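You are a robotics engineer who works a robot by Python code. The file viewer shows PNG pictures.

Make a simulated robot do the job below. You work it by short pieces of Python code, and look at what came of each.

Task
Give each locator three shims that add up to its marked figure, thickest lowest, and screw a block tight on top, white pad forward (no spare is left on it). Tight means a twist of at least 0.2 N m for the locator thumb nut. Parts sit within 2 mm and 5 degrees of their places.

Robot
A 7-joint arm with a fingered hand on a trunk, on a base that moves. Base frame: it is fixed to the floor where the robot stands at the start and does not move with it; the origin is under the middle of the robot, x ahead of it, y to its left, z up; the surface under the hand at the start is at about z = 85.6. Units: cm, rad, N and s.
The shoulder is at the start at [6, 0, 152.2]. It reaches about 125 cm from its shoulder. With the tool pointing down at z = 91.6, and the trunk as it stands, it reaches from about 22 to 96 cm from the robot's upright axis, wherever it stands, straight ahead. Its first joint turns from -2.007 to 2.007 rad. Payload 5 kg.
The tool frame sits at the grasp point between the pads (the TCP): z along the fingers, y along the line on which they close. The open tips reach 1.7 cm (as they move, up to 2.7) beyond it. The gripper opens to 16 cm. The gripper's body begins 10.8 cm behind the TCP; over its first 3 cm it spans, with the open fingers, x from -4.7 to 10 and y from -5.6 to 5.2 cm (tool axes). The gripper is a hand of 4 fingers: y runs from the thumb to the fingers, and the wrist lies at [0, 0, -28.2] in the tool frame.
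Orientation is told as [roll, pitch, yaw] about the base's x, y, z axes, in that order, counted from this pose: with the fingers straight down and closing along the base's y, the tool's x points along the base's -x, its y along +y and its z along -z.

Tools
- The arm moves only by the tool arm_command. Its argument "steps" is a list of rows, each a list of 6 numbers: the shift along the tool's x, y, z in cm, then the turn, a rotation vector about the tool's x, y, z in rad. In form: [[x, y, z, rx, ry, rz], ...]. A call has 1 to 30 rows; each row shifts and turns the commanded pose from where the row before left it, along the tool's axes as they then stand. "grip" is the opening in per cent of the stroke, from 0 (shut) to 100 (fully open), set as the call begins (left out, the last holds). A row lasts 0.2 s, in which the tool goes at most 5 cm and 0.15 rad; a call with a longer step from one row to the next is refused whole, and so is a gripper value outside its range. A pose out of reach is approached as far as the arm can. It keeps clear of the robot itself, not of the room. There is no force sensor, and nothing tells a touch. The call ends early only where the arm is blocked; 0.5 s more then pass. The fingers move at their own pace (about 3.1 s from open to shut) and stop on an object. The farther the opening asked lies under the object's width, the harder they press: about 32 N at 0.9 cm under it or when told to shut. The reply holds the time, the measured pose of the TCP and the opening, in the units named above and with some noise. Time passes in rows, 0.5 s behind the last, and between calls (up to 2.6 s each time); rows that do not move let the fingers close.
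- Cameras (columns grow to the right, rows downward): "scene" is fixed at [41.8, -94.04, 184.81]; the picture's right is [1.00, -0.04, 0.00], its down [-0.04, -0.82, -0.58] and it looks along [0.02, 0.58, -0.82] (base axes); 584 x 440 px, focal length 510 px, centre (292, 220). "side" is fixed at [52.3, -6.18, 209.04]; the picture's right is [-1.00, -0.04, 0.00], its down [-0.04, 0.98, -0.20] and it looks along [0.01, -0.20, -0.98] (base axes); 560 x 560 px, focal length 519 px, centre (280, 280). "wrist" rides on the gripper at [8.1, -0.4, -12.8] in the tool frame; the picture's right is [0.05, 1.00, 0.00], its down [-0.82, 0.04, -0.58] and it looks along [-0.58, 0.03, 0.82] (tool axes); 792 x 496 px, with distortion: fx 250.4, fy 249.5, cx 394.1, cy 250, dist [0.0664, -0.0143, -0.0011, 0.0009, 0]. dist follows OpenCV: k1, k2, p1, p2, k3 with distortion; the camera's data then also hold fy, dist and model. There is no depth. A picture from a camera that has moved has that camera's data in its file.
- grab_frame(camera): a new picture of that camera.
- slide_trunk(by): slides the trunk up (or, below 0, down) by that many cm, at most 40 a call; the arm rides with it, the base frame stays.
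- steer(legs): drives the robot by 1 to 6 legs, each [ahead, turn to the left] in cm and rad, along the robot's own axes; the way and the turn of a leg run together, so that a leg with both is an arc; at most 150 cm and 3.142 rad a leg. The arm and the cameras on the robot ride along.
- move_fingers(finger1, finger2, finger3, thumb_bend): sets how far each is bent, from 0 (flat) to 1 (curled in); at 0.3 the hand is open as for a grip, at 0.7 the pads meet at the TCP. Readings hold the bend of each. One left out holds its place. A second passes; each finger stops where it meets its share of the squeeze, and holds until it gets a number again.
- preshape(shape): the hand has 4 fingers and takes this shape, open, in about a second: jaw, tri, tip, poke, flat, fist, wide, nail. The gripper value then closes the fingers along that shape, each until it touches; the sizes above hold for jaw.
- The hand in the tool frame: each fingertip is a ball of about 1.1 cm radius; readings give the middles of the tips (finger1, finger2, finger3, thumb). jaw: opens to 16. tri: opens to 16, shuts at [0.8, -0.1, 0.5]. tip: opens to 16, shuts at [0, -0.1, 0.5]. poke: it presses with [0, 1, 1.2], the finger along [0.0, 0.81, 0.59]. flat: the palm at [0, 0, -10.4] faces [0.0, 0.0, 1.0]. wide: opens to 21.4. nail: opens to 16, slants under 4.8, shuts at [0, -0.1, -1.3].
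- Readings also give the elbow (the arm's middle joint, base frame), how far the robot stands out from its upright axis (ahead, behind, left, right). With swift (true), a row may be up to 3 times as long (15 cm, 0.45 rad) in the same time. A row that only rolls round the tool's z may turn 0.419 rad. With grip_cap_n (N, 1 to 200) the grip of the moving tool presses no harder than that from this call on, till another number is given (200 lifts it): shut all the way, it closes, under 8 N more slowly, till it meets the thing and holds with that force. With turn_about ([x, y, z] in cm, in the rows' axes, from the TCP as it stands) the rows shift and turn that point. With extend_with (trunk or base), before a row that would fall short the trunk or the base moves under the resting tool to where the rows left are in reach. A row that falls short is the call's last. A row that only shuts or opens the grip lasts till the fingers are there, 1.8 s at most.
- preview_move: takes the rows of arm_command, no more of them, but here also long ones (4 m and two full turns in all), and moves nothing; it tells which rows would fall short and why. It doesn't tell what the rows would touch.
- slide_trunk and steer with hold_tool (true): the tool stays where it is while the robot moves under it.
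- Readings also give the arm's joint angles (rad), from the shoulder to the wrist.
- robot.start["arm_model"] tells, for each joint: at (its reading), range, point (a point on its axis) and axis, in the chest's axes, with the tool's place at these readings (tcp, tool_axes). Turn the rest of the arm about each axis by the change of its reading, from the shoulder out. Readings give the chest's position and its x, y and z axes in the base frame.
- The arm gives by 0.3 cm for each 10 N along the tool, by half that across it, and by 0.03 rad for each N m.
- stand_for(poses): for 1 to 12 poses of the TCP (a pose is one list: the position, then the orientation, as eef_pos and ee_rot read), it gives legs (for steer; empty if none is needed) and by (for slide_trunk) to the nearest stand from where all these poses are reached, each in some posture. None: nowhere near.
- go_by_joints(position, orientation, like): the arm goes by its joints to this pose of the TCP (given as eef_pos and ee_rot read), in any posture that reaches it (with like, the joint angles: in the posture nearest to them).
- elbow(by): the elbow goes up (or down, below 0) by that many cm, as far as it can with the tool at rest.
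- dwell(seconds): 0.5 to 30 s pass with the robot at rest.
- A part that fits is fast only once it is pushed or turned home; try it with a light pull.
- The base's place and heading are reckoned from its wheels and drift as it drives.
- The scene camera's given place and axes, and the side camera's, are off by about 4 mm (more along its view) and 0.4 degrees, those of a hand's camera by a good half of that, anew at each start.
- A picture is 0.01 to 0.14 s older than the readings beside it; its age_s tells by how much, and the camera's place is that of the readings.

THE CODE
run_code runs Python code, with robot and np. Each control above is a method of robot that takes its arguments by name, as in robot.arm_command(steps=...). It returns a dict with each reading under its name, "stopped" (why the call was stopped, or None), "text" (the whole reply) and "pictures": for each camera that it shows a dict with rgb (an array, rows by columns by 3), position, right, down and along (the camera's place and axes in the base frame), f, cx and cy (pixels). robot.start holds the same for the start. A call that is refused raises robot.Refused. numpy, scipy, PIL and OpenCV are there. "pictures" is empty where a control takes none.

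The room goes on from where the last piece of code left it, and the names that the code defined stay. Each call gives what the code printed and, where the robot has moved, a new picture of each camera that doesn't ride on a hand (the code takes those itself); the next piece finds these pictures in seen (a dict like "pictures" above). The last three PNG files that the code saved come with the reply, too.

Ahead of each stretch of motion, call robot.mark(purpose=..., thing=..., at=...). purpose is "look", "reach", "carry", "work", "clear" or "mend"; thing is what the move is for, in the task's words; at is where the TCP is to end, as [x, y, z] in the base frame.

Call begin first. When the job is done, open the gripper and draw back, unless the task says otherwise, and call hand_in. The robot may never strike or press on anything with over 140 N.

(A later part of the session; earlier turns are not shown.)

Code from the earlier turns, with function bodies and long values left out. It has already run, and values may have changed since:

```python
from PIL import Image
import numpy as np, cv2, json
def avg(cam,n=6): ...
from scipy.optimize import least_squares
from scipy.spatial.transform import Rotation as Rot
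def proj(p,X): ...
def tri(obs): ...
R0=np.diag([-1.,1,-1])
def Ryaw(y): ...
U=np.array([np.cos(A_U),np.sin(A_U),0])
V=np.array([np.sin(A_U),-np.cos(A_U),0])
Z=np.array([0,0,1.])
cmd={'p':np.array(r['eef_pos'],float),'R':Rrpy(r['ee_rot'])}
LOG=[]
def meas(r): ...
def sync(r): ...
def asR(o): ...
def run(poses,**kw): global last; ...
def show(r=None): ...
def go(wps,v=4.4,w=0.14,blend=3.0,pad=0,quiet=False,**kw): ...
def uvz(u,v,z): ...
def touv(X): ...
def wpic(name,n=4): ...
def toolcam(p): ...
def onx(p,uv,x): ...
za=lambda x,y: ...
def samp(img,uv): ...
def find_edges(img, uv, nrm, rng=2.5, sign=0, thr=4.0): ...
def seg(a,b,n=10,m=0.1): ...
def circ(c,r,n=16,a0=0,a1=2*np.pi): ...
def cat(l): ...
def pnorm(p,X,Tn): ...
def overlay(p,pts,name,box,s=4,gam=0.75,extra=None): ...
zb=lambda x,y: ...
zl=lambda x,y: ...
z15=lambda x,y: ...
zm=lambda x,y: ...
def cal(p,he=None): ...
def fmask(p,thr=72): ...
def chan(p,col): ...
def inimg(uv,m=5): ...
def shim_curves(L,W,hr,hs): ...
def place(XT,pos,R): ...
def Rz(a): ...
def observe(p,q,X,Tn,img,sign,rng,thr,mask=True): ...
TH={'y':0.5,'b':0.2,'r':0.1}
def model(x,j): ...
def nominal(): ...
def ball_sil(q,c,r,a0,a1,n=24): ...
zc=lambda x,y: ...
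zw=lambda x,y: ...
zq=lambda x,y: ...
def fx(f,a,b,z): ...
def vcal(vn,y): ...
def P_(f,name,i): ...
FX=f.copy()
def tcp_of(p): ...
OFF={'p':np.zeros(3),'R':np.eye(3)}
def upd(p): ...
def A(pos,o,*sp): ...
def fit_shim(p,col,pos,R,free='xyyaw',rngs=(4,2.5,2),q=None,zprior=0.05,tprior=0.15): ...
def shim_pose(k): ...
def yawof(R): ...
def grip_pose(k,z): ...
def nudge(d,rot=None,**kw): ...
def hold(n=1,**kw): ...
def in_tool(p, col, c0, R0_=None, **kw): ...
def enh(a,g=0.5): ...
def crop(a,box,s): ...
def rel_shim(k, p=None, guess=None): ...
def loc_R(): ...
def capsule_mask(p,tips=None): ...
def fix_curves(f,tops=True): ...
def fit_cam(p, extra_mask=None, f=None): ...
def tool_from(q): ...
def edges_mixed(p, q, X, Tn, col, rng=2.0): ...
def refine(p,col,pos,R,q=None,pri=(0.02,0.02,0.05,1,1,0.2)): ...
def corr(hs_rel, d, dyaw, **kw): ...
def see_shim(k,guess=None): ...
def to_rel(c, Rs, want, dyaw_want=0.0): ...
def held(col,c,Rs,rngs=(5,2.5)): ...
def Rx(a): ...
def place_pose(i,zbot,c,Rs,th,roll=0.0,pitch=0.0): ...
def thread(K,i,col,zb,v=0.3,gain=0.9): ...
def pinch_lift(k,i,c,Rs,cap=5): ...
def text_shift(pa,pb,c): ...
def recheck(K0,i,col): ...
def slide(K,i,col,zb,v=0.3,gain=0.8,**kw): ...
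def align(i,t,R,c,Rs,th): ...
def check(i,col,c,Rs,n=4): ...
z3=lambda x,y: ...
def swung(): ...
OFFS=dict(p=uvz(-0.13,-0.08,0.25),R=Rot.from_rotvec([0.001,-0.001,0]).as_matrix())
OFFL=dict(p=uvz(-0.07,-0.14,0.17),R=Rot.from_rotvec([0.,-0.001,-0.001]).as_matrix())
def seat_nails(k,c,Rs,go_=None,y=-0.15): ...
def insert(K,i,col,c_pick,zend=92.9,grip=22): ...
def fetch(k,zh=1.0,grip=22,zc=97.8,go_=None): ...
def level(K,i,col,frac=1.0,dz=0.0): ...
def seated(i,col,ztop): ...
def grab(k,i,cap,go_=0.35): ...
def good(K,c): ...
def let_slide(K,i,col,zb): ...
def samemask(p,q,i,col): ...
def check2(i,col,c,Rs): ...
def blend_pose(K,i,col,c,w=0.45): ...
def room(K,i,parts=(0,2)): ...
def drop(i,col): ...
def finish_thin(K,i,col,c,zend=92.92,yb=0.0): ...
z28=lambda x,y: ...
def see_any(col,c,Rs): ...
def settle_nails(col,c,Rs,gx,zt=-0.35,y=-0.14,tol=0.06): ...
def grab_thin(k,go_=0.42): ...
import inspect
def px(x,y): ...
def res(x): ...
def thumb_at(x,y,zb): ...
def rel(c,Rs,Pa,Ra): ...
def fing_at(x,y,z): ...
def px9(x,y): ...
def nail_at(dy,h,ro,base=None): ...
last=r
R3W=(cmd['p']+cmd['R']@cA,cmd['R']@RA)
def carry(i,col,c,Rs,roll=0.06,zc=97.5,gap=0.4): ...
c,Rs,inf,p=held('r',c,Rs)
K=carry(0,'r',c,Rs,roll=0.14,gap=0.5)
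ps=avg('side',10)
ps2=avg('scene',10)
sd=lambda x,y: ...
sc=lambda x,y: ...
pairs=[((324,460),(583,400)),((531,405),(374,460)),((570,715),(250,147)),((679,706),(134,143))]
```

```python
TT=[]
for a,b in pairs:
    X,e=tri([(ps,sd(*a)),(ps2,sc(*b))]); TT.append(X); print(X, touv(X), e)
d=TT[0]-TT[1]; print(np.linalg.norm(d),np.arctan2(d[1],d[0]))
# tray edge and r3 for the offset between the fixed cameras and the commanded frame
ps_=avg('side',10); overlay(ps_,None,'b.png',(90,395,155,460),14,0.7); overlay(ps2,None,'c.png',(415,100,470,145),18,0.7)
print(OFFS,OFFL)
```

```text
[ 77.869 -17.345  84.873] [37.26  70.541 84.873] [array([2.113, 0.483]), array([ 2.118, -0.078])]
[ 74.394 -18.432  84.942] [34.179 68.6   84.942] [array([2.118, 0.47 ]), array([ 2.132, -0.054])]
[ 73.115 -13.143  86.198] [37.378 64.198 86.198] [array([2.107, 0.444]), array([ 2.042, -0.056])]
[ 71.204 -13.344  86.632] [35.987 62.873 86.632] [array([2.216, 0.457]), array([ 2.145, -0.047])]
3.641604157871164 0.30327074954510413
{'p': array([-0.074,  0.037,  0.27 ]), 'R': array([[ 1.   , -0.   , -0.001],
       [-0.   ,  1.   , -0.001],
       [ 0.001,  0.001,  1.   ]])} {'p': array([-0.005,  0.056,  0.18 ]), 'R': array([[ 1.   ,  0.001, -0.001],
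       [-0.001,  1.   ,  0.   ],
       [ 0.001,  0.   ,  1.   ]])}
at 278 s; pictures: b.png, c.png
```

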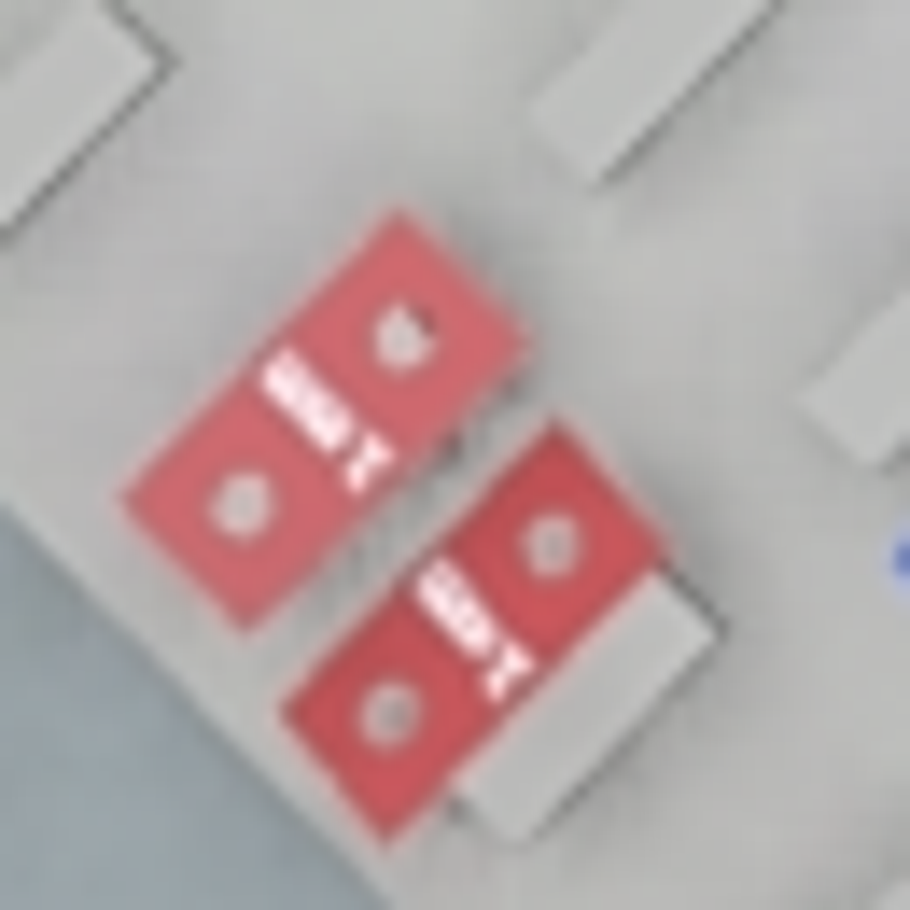

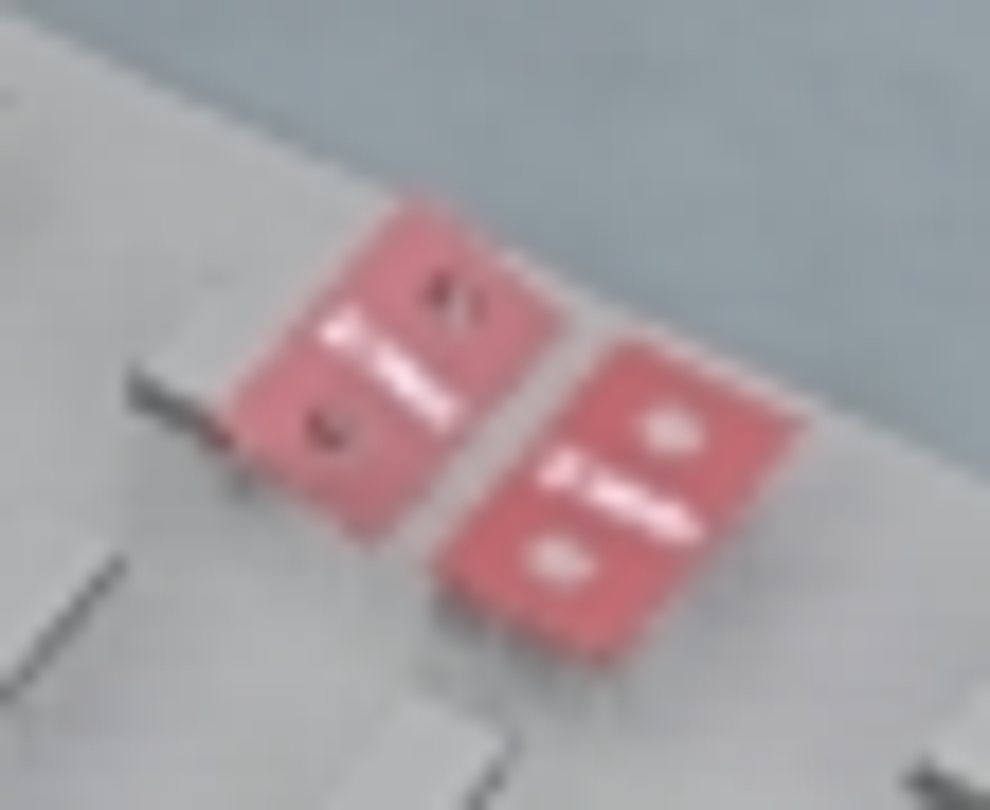

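```python
h=[tri([(ps_,np.array([90+a[0]/14,395+a[1]/14])),(ps2,np.array([415+b[0]/18,100+b[1]/18]))])[0] for a,b in(((400,337),(558,560)),((242,503),(672,430)))]
r3f=np.mean(h,0); dfix=R3W[0]-r3f; print(touv(r3f),touv(dfix))
cs=(TT[0]+TT[1])/2+dfix; yw=0.303-np.pi; print('commanded-frame shim',touv(cs))
Rg=Ryaw(yw); 
print(Rg[:,0],Rg[:,1])
s=touv(cmd['p'])
w=[(uvz(s[0]+0.3,s[1],98.2),cmd['R'],2.5),(np.r_[cs[:2],96.5]-U*4,Ryaw(yw+0.35)),(np.r_[cs[:2],90.],Rg),(np.r_[cs[:2],cs[2]+2.2],Rg,1.4)]
```

```text
[61.28  65.27  86.304] [ 0.537  0.696 -0.139]
commanded-frame shim [36.257 70.267 84.768]
[0.954 0.298 0.   ] [ 0.298 -0.954  0.   ]
at 278 s; pictures: none, as the robot has not moved
```

```python
robot.mark(purpose='mend',thing='1 mm shim',at=[*cs.round(1)])
go(w,blend=3,grip=22,grip_cap_n=200,pad=1)
c,Rs,inf,p=see_any('r',[0,0,2.2],R0); overlay(p,inf['uv'],'a.png',(200,100,560,340),3.5,0.6)
Image.fromarray(np.clip(p['rgb'],0,255).astype(np.uint8)).save('b.png')
```

```text
t 282.5 uvz [36.386 70.341 87.25 ] err [0.14  0.05  0.282] rerr [ 0.003  0.005 -0.004] w 3.44 tips [0.01, 2.83, -1.21] [0.05, -2.97, -1.45] q [0.19, 1.328, -0.133, 1.665, 0.705, 0.202, 0.356]
in tool [-0.07   0.034  2.173] [0.018 0.006 0.008] 72 0.04 r 0.447 bias -0.03
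at 283 s; pictures: scene, side, a.png, b.png
```

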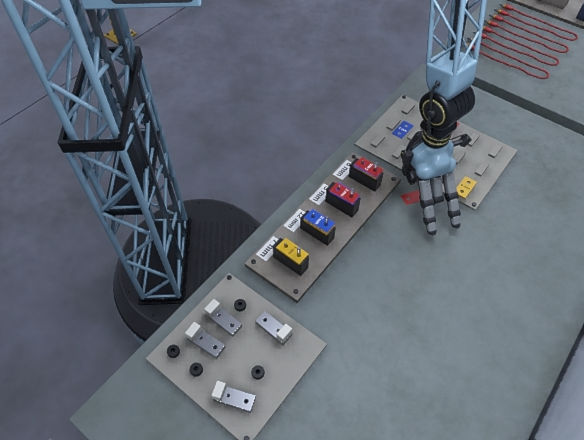

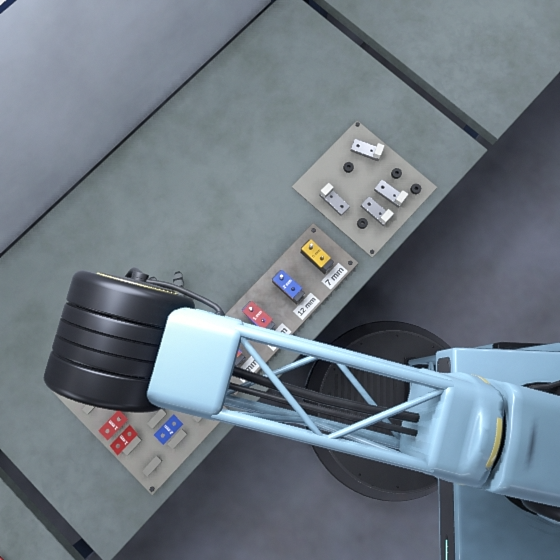

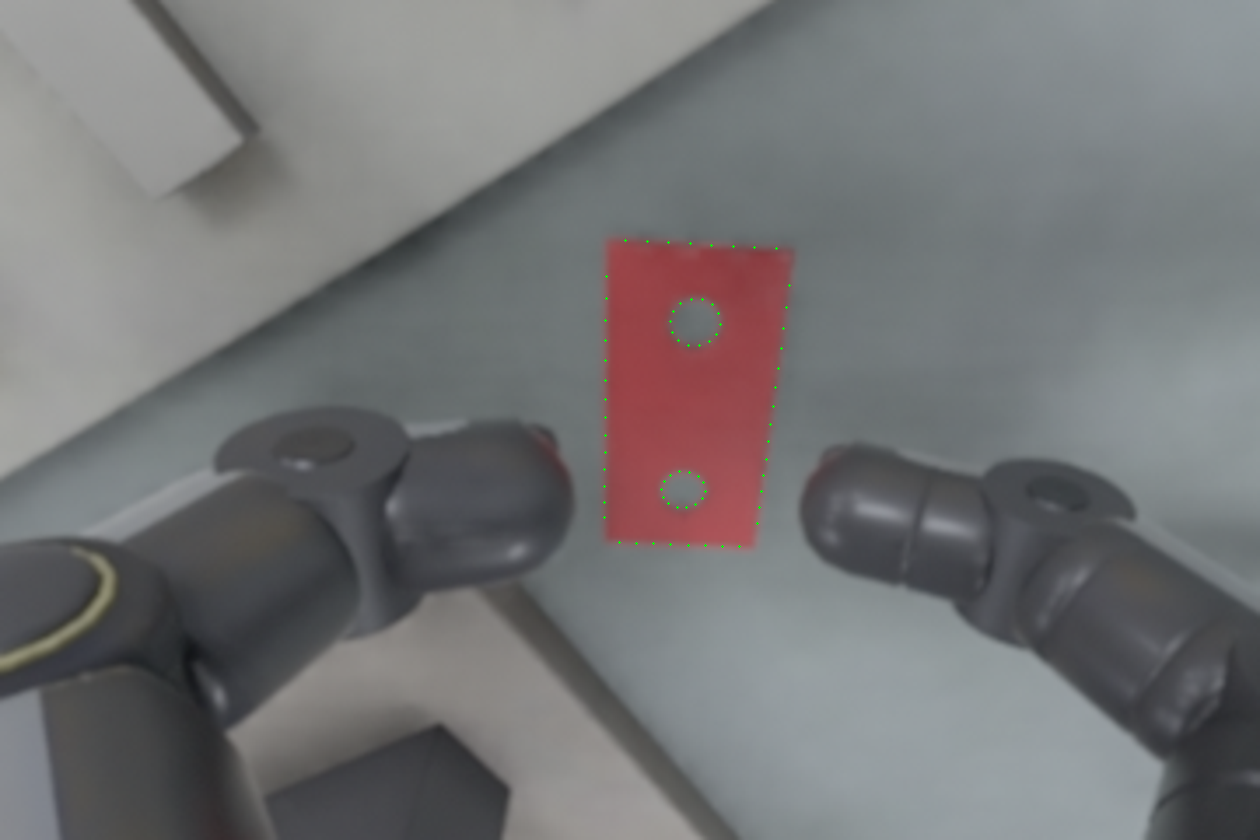

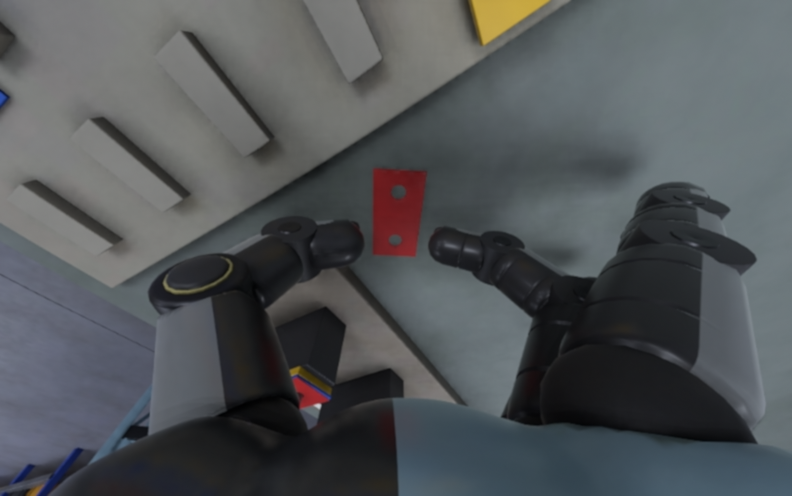

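```python
pp,RR=to_rel(c,Rs,[-0.2,-0.1,-0.32]); go([(pp+Z*0.6,RR,0.8),(pp,RR,0.3)],blend=0.2,pad=1)
c,Rs,inf,p=see_any('r',[-0.2,-0.1,-0.2],R0); print(p['tips'],tcp_of(p)[0]-cmd['p']); overlay(p,inf['uv'],'a.png',(260,120,540,320),4,0.6)
```

```text
t 284.0 uvz [36.255 70.558 84.94 ] err [ 0.056 -0.099  0.465] rerr [ 0.002  0.006 -0.005] w 3.5 tips [0.01, 2.83, -1.21] [0.05, -2.97, -1.45] q [0.195, 1.375, -0.129, 1.62, 0.709, 0.199, 0.361]
in tool [-0.167 -0.188 -0.171] [-0.006  0.006 -0.002] 68 0.04 r 0.447 bias -0.04
[[ 2.95 12.52 -1.52]
 [ 0.01  2.83 -1.21]
 [-3.04 12.2  -1.18]
 [ 0.05 -2.97 -1.45]] [-0.005 -0.018  0.531]
at 284 s; pictures: scene, side, a.png
```

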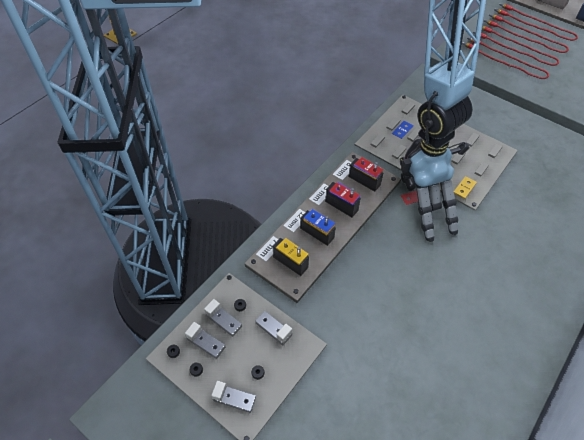

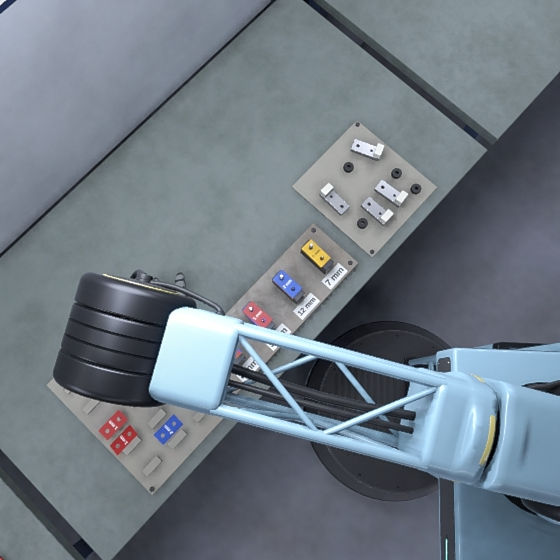

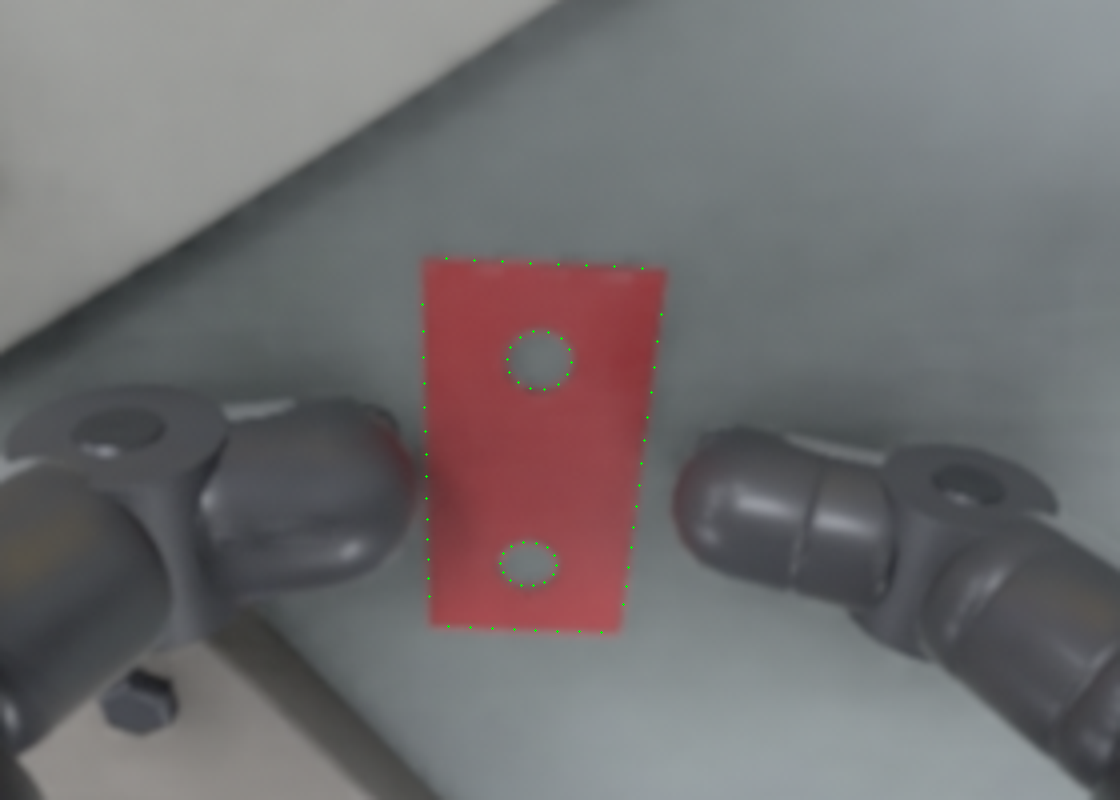

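```python
hold(2,grip=13,grip_cap_n=5); c,Rs,inf,p=held('r',c,Rs); print(last['fingertips'],last['text'][:300])
overlay(p,inf['uv'],'a.png',(300,150,480,290),6,0.6)
```

```text
t 284.9 uvz [36.269 70.559 84.89 ] err [ 0.066 -0.089  0.415] rerr [ 0.004  0.007 -0.005] w 2.55 tips [-0.02, 2.18, -1.24] [-0.01, -2.61, -1.45] q [0.197, 1.377, -0.129, 1.62, 0.707, 0.201, 0.361]
held [-0.187 -0.056 -0.207] [0.007 0.006 0.004] 58 0.04
[[2.96, 12.33, -1.35], [-0.02, 2.18, -1.24], [-3.07, 12.49, -1.51], [-0.01, -2.61, -1.45]] t: 284.9
eef_pos: [77.24, -18.11, 84.89]
ee_rot: [-0.006, -0.005, -2.851]
width: 2.55
shape: nail
bend: [0.01, 0.7, 0.02, 0.54]
fingertips: [[2.96, 12.33, -1.35], [-0.02, 2.18, -1.24], [-3.07, 12.49, -1.51], [-0.01, -2.61, -1.45]]
joint angles: [0.197, 1.377, -0.129, 1.62, 0.707, 0.201, 0.361]
elbow
at 285 s; pictures: scene, side, a.png
```

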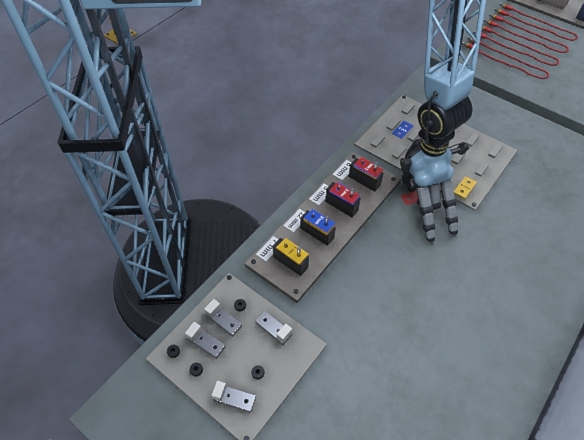

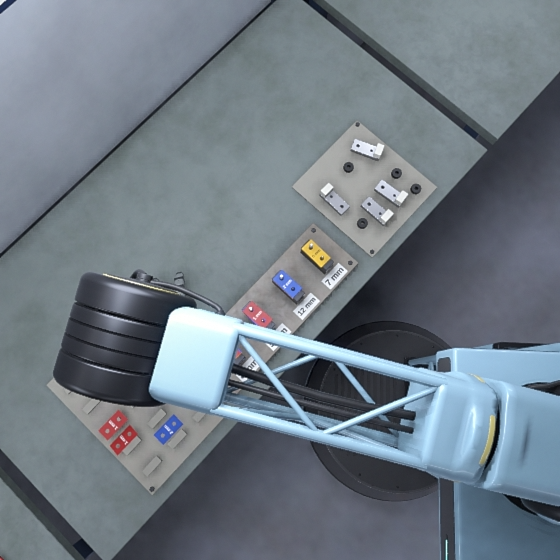

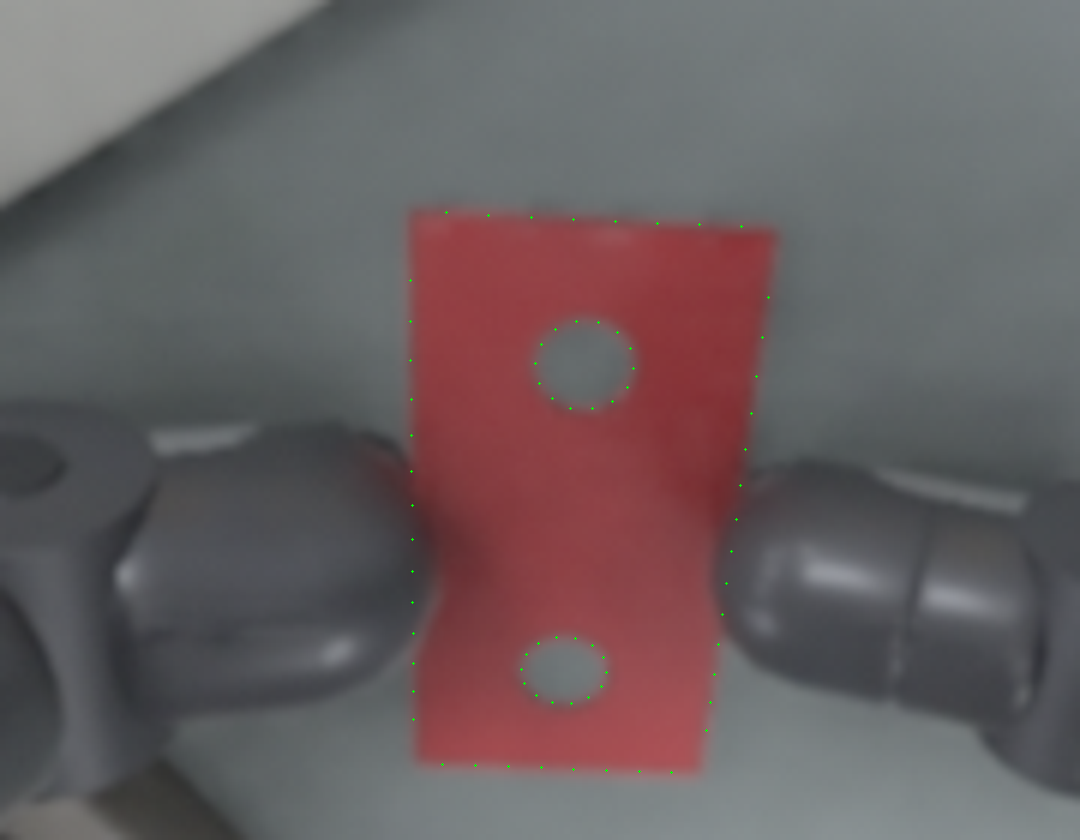

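```python
hold(2); c,Rs,inf,p=held('r',c,Rs); print(last['fingertips'])
overlay(p,inf['uv'],'a.png',(300,150,480,290),6,0.6)
```

```text
t 285.8 uvz [36.126 70.668 84.97 ] err [ 0.056 -0.269  0.495] rerr [-0.017 -0.002 -0.004] w 2.31 tips [-0.01, 2.09, -1.04] [-0.01, -2.61, -1.45] q [0.187, 1.374, -0.136, 1.627, 0.712, 0.18, 0.367]
held [-0.142 -0.132 -0.239] [0.016 0.012 0.002] 59 0.04
[[3.03, 11.61, -0.75], [-0.01, 2.09, -1.04], [-3.0, 11.41, -0.66], [-0.01, -2.61, -1.45]]
at 286 s; pictures: scene, side, a.png
```

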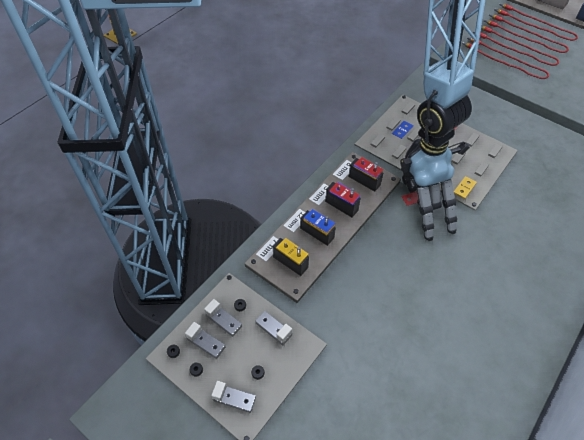

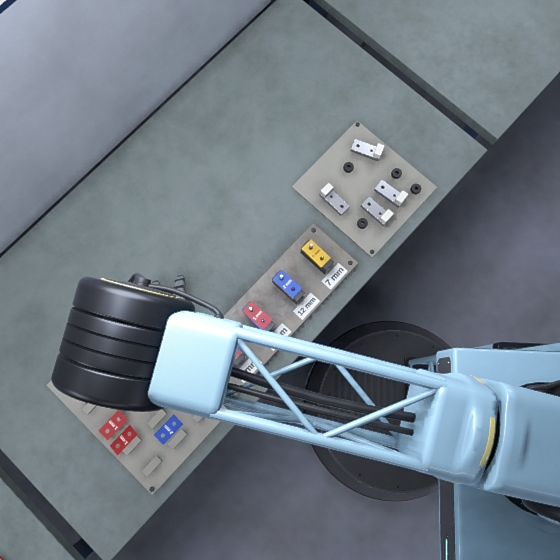

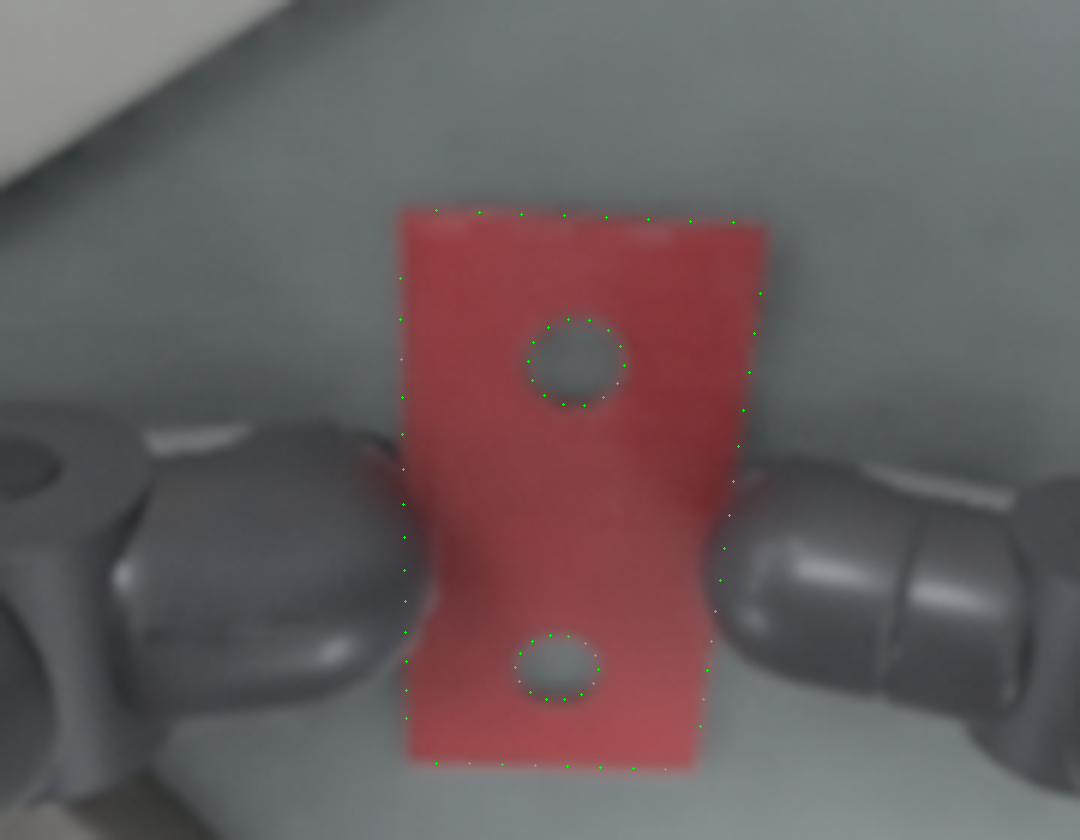

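```python
nudge(Z*1.8,v=0.5); c,Rs,inf,p=held('r',c,Rs); print(last['fingertips'])
overlay(p,inf['uv'],'a.png',(300,150,480,290),6,0.6)
```

```text
t 287.1 uvz [36.163 70.387 86.47 ] err [-0.134 -0.059  0.195] rerr [ 0.002  0.005 -0.003] w 2.3 tips [-0.01, 2.09, -1.04] [-0.01, -2.61, -1.45] q [0.195, 1.344, -0.133, 1.649, 0.705, 0.202, 0.361]
held [-0.143 -0.136 -0.252] [0.019 0.01  0.002] 59 0.06
[[2.99, 10.11, 0.15], [-0.01, 2.09, -1.04], [-2.98, 10.1, 0.25], [-0.01, -2.61, -1.45]]
at 287 s; pictures: scene, side, a.png
```

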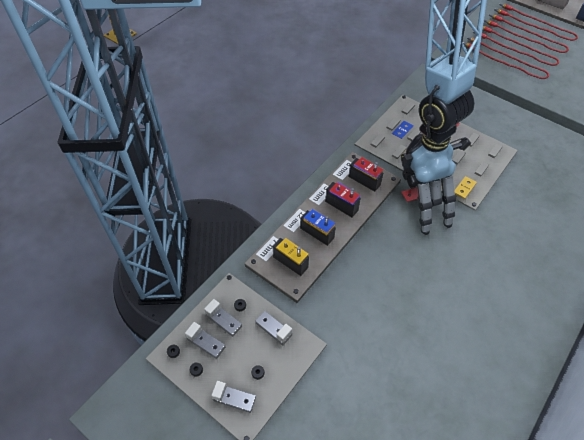

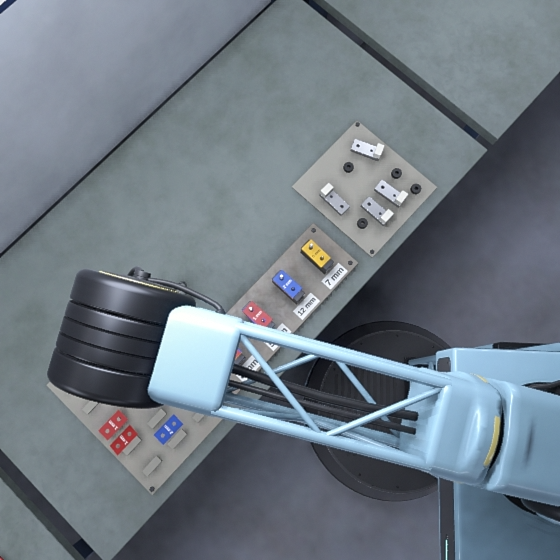

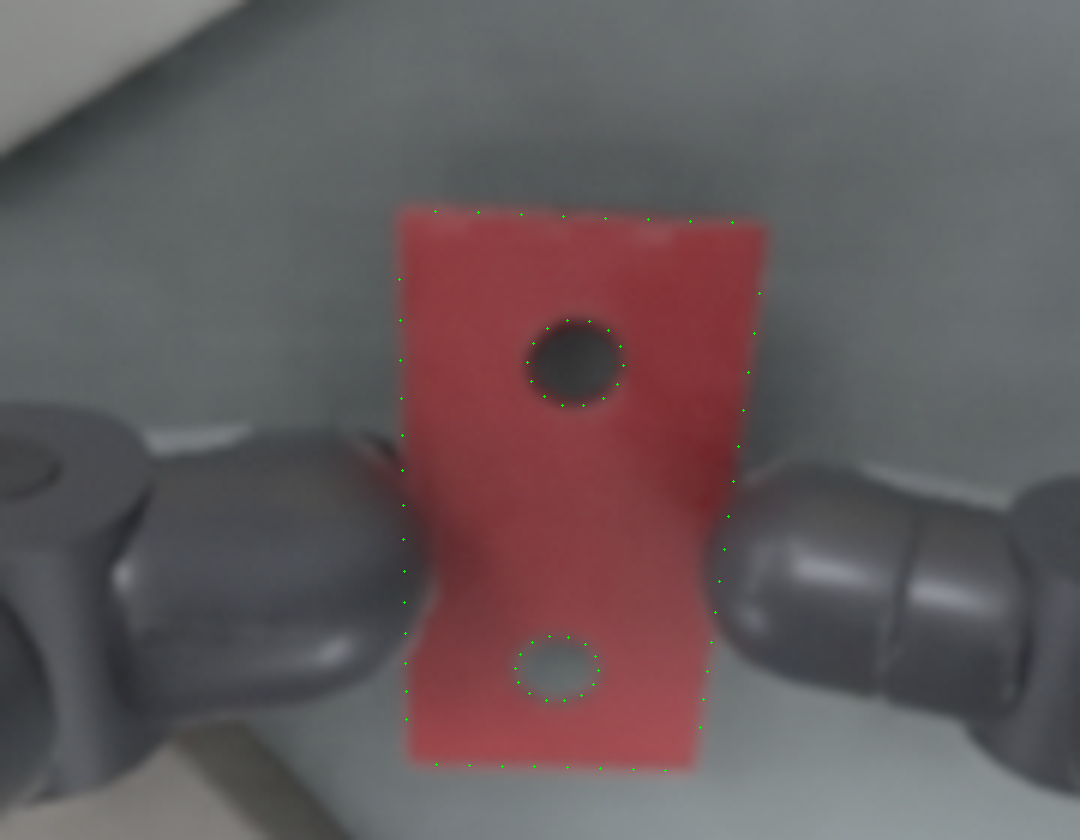

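```python
Rs=Rs@Rz(np.pi); OFF.update(OFFL); pp,Rt=place_pose(0,94.97+0.6,c,Rs,0.1,roll=0.019,pitch=0.0); print(yawof(Rt@R0),Rot.from_matrix(loc_R().T@Rt@Rs).as_rotvec())
robot.mark(purpose='carry',thing='1 mm shim',at=[*fx(FX,0,-1.7,92.8).round(1)])
s=touv(cmd['p']); y0=yawof(cmd['R']@R0)
go([A(uvz(s[0]-0.5,s[1]+0.5,92),y0,1.6),A(uvz(26,69,97.2),y0-0.3),A(np.r_[pp[:2],97.4]+U*1.0+V*0.5,Rt),A(pp,Rt,0.8)],v=2.6,w=0.1,blend=4,pad=1)
p=wpic('cur',8); capsule_mask(p); t,R=tcp_of(p)
c1,Rs1,inf=refine(p,'r',c,Rs); print(c1,Rot.from_matrix(Rs1@Rs.T).as_rotvec(),inf['n'],inf['res'])
qw=cal(p); X=np.array([fx(FX,0,0,94.97)+0.3*(np.cos(a)*U+np.sin(a)*V) for a in np.linspace(0,6.28,16)])
overlay(p,inf['uv'],'a.png',(320,130,480,290),6,0.6,extra=proj(qw,X))
Xf,_=fix_curves(FX); overlay(p,proj(qw,Xf),'b.png',(0,0,792,496),1.6,0.6)
```

```text
2.4339461319136886 [ 0.   -0.01  0.  ]
t 292.1 uvz [ 1.224 58.403 95.44 ] err [-0.104 -0.031  0.218] rerr [ 0.004 -0.001 -0.004] w 2.28 tips [-0.04, 2.05, -1.17] [-0.01, -2.61, -1.45] q [1.073, 1.133, 0.133, 2.145, 0.801, -0.192, 0.475]
[-0.221 -0.166 -0.127] [-0.031 -0.001  0.   ] 59 0.13077824586496894
at 292 s; pictures: scene, side, a.png, b.png
```

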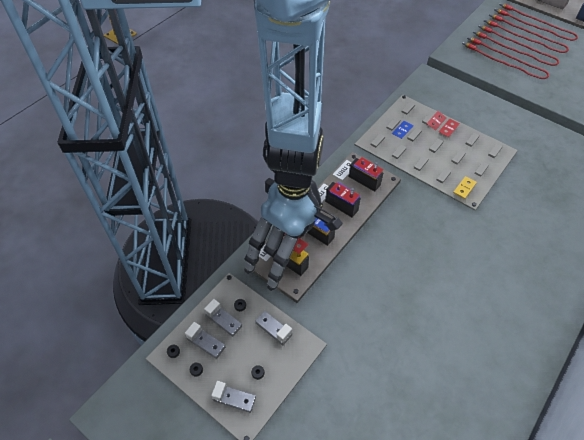

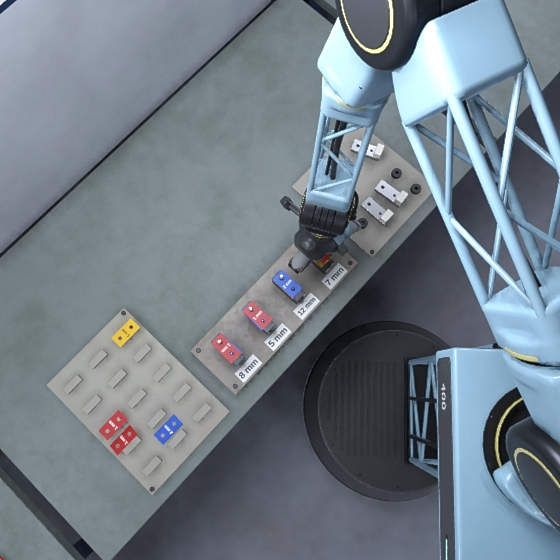

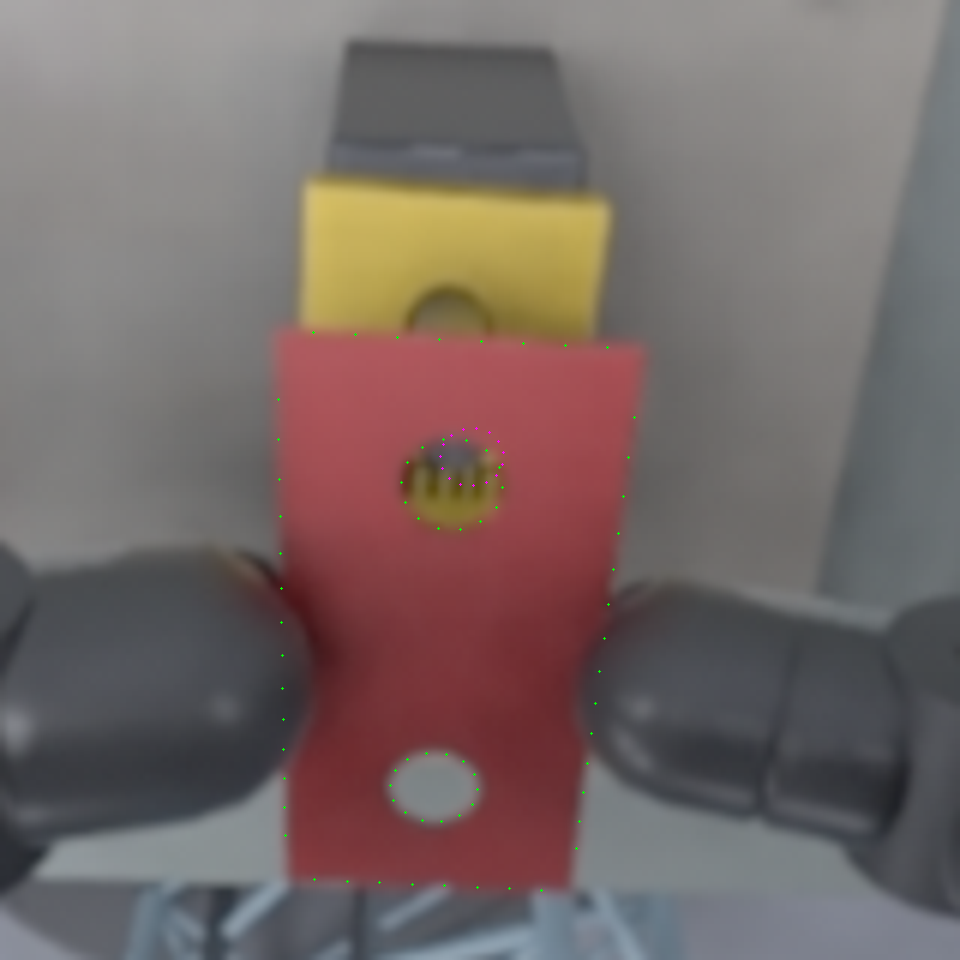

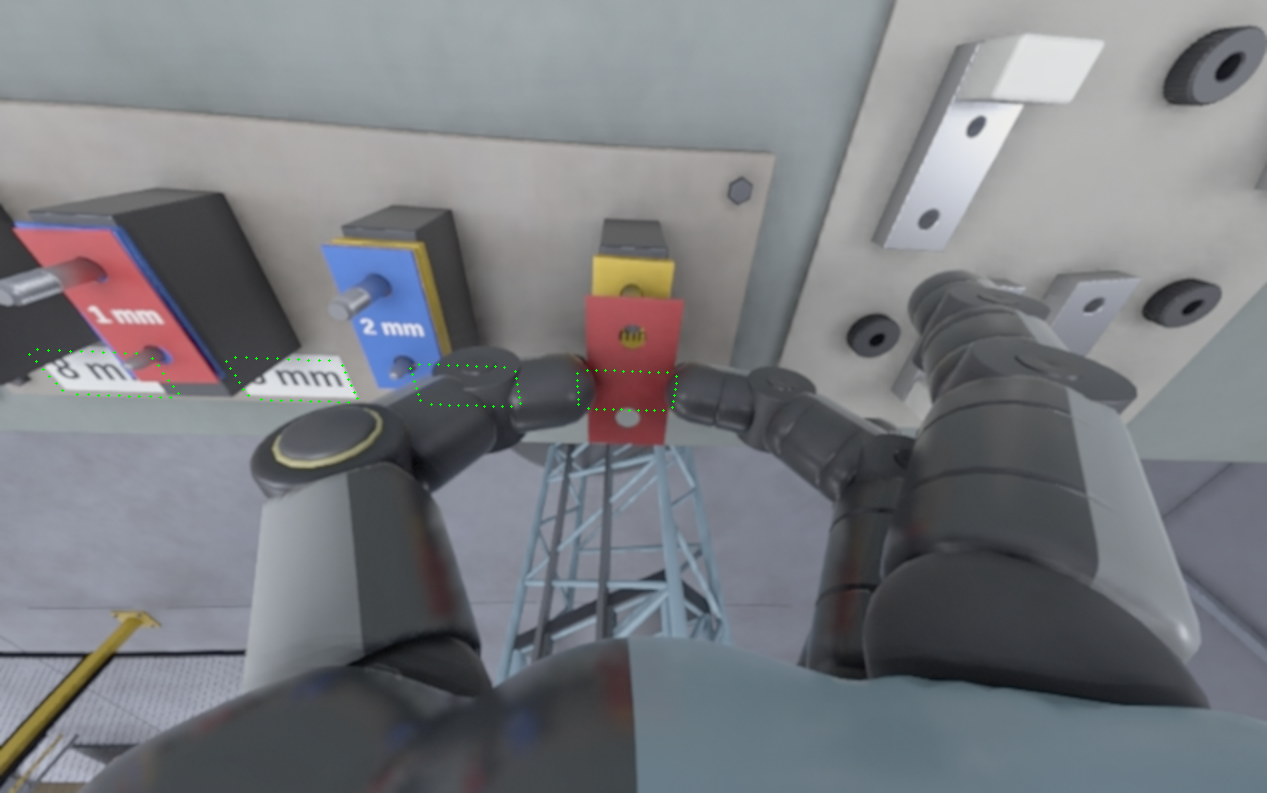

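```python
p=wpic('cur',10); capsule_mask(p)
a=overlay(p,None,None,(375,155,415,225),14,0.6); b=overlay(p,None,None,(200,160,270,245),11.53,0.6)
c_=overlay(p,None,None,(0,150,80,200),8,0.6)
H=max(a.shape[0],b.shape[0]); pad=lambda x:np.pad(x,((0,H-x.shape[0]),(0,0),(0,0)))
Image.fromarray(np.hstack([pad(a),pad(b)])).save('a.png'); Image.fromarray(c_).save('b.png'); print(a.shape,b.shape)
```

```text
(980, 560, 3) (980, 807, 3)
at 292 s; pictures: a.png, b.png
```

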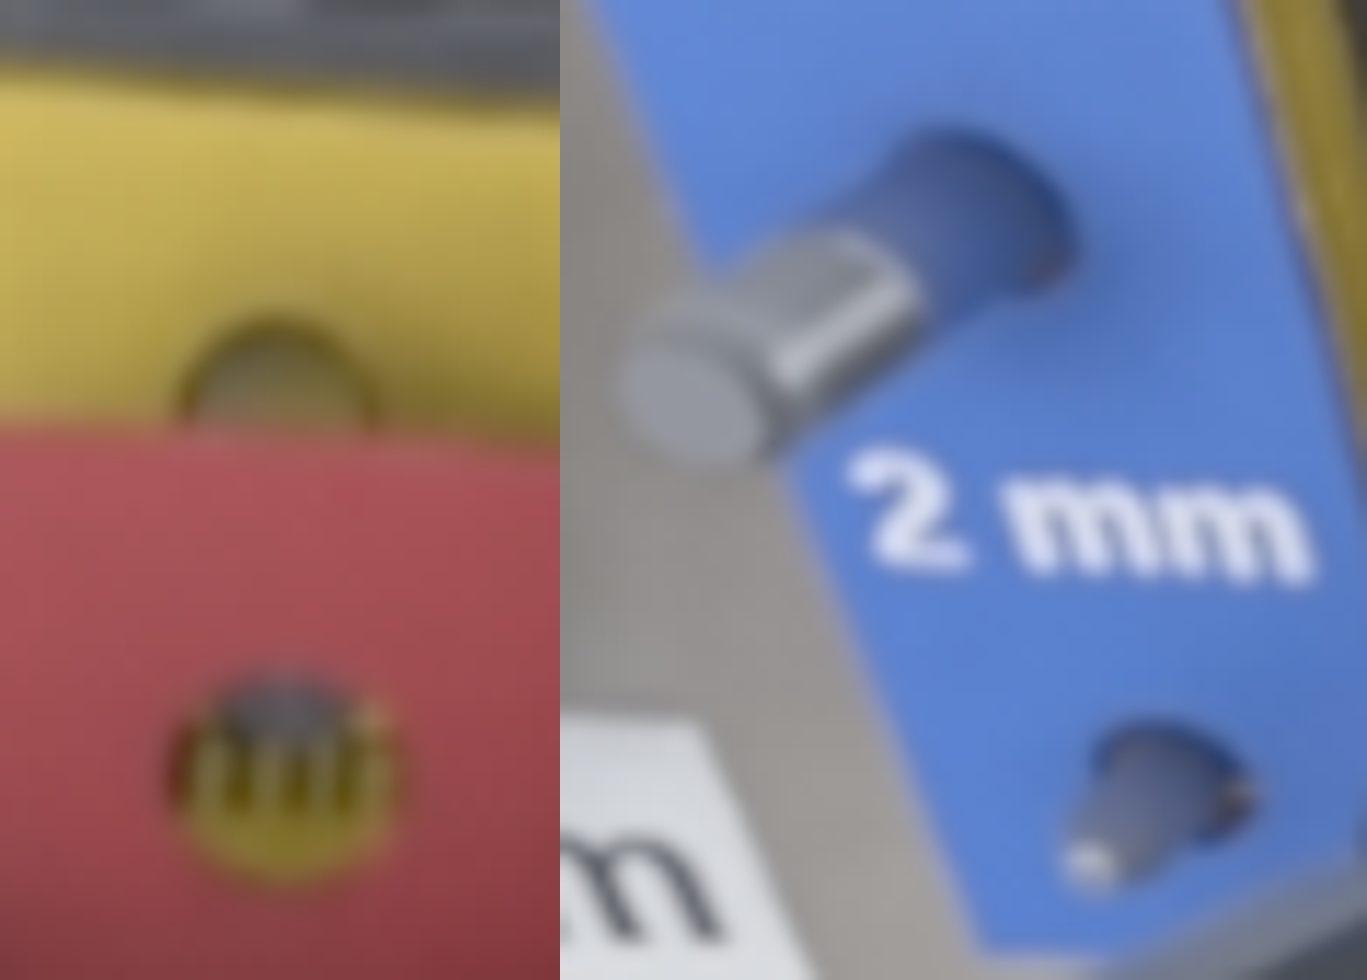

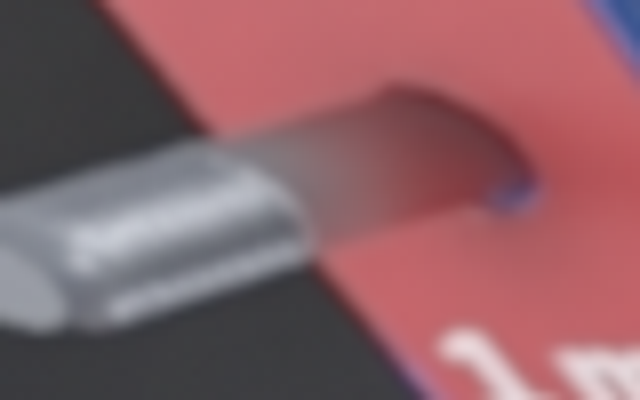

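```python
A_=lambda x,y:np.array([375+x/14,155+y/14]); B_=lambda x,y:np.array([200+(x-560)/11.53,160+y/11.53])
Xw=np.array([fx(FX,0,0.45,92.0),fx(FX,0,-0.36,94.9),fx(FX,10,0,94.97),fx(FX,10,0,92.2),fx(FX,10,-3.6,92.2)])
uvw=np.array([A_(277,315),A_(283,752),B_(693,405),B_(978,212),B_(1173,778)]); wt=np.array([1,1,1,0.5,0.4])[:,None]
q0=cal(p)
s=least_squares(lambda z:np.r_[((proj(cal(q0,z),Xw)-uvw)*wt).ravel(),z[:3]/0.3*0.4,z[3:]/0.003*0.4],np.zeros(6)); print(s.x,s.fun[:10].round(2))
qq=cal(q0,s.x); t,R=tool_from(qq); print('off',touv(t-cmd['p']),Rot.from_matrix(R@cmd['R'].T).as_rotvec())
c1,Rs1,inf=refine(p,'r',c,Rs); print(c,c1)
for cc,RR in((c,Rs),(c1,Rs1)): align(0,t,R,cc,RR,0.1)
q2,i2=fit_cam(p); t2,R2=tool_from(q2); print(i2['n'],i2['res'],touv(t2-cmd['p'])); align(0,t2,R2,c,Rs,0.1)
```

```text
[ 0.172  0.176 -0.085  0.    -0.001 -0.   ] [ 0.12  0.16 -0.07 -0.14 -0.14  0.18  0.24 -0.3   0.08 -0.12]
off [ 0.031 -0.122  0.238] [ 0.004 -0.001 -0.005]
[-0.143 -0.136 -0.252] [-0.236 -0.167 -0.104]
stud hole z 95.62 off [0.015 0.082]  pin hole z 95.60 off [0.002 0.081]
stud hole z 95.47 off [-0.012  0.175]  pin hole z 95.45 off [-0.024  0.175]
5 0.04464106954385844 [ 0.211 -0.232  0.205]
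stud hole z 95.59 off [-0.165  0.191]  pin hole z 95.56 off [-0.177  0.191]
at 292 s; pictures: none, as the robot has not moved
```

```python
cm=c*0.72+c1*0.28; hs,ds,dy=align(0,t,R,cm,Rs,0.1); ds[2]=0
go([(cmd['p']+ds+Z*(95.12-hs[2]),cmd['R'])],v=0.3,pad=1)
def look_rev():
    p=wpic('cur',10); capsule_mask(p)
    a=overlay(p,None,None,(375,155,415,225),14,0.6); b=overlay(p,None,None,(195,160,265,245),11.53,0.6)
    Image.fromarray(np.hstack([a,b[:980]])).save('a.png'); return p
pA=p; p=look_rev()
```

```text
stud hole z 95.58 off [0.007 0.108]  pin hole z 95.55 off [-0.006  0.107]
t 292.9 uvz [ 1.365 58.507 95.09 ] err [-0.02   0.074  0.332] rerr [ 0.004 -0.001 -0.004] w 2.28 tips [-0.04, 2.05, -1.17] [-0.01, -2.61, -1.45] q [1.075, 1.141, 0.134, 2.138, 0.799, -0.194, 0.476]
at 293 s; pictures: scene, side, a.png
```

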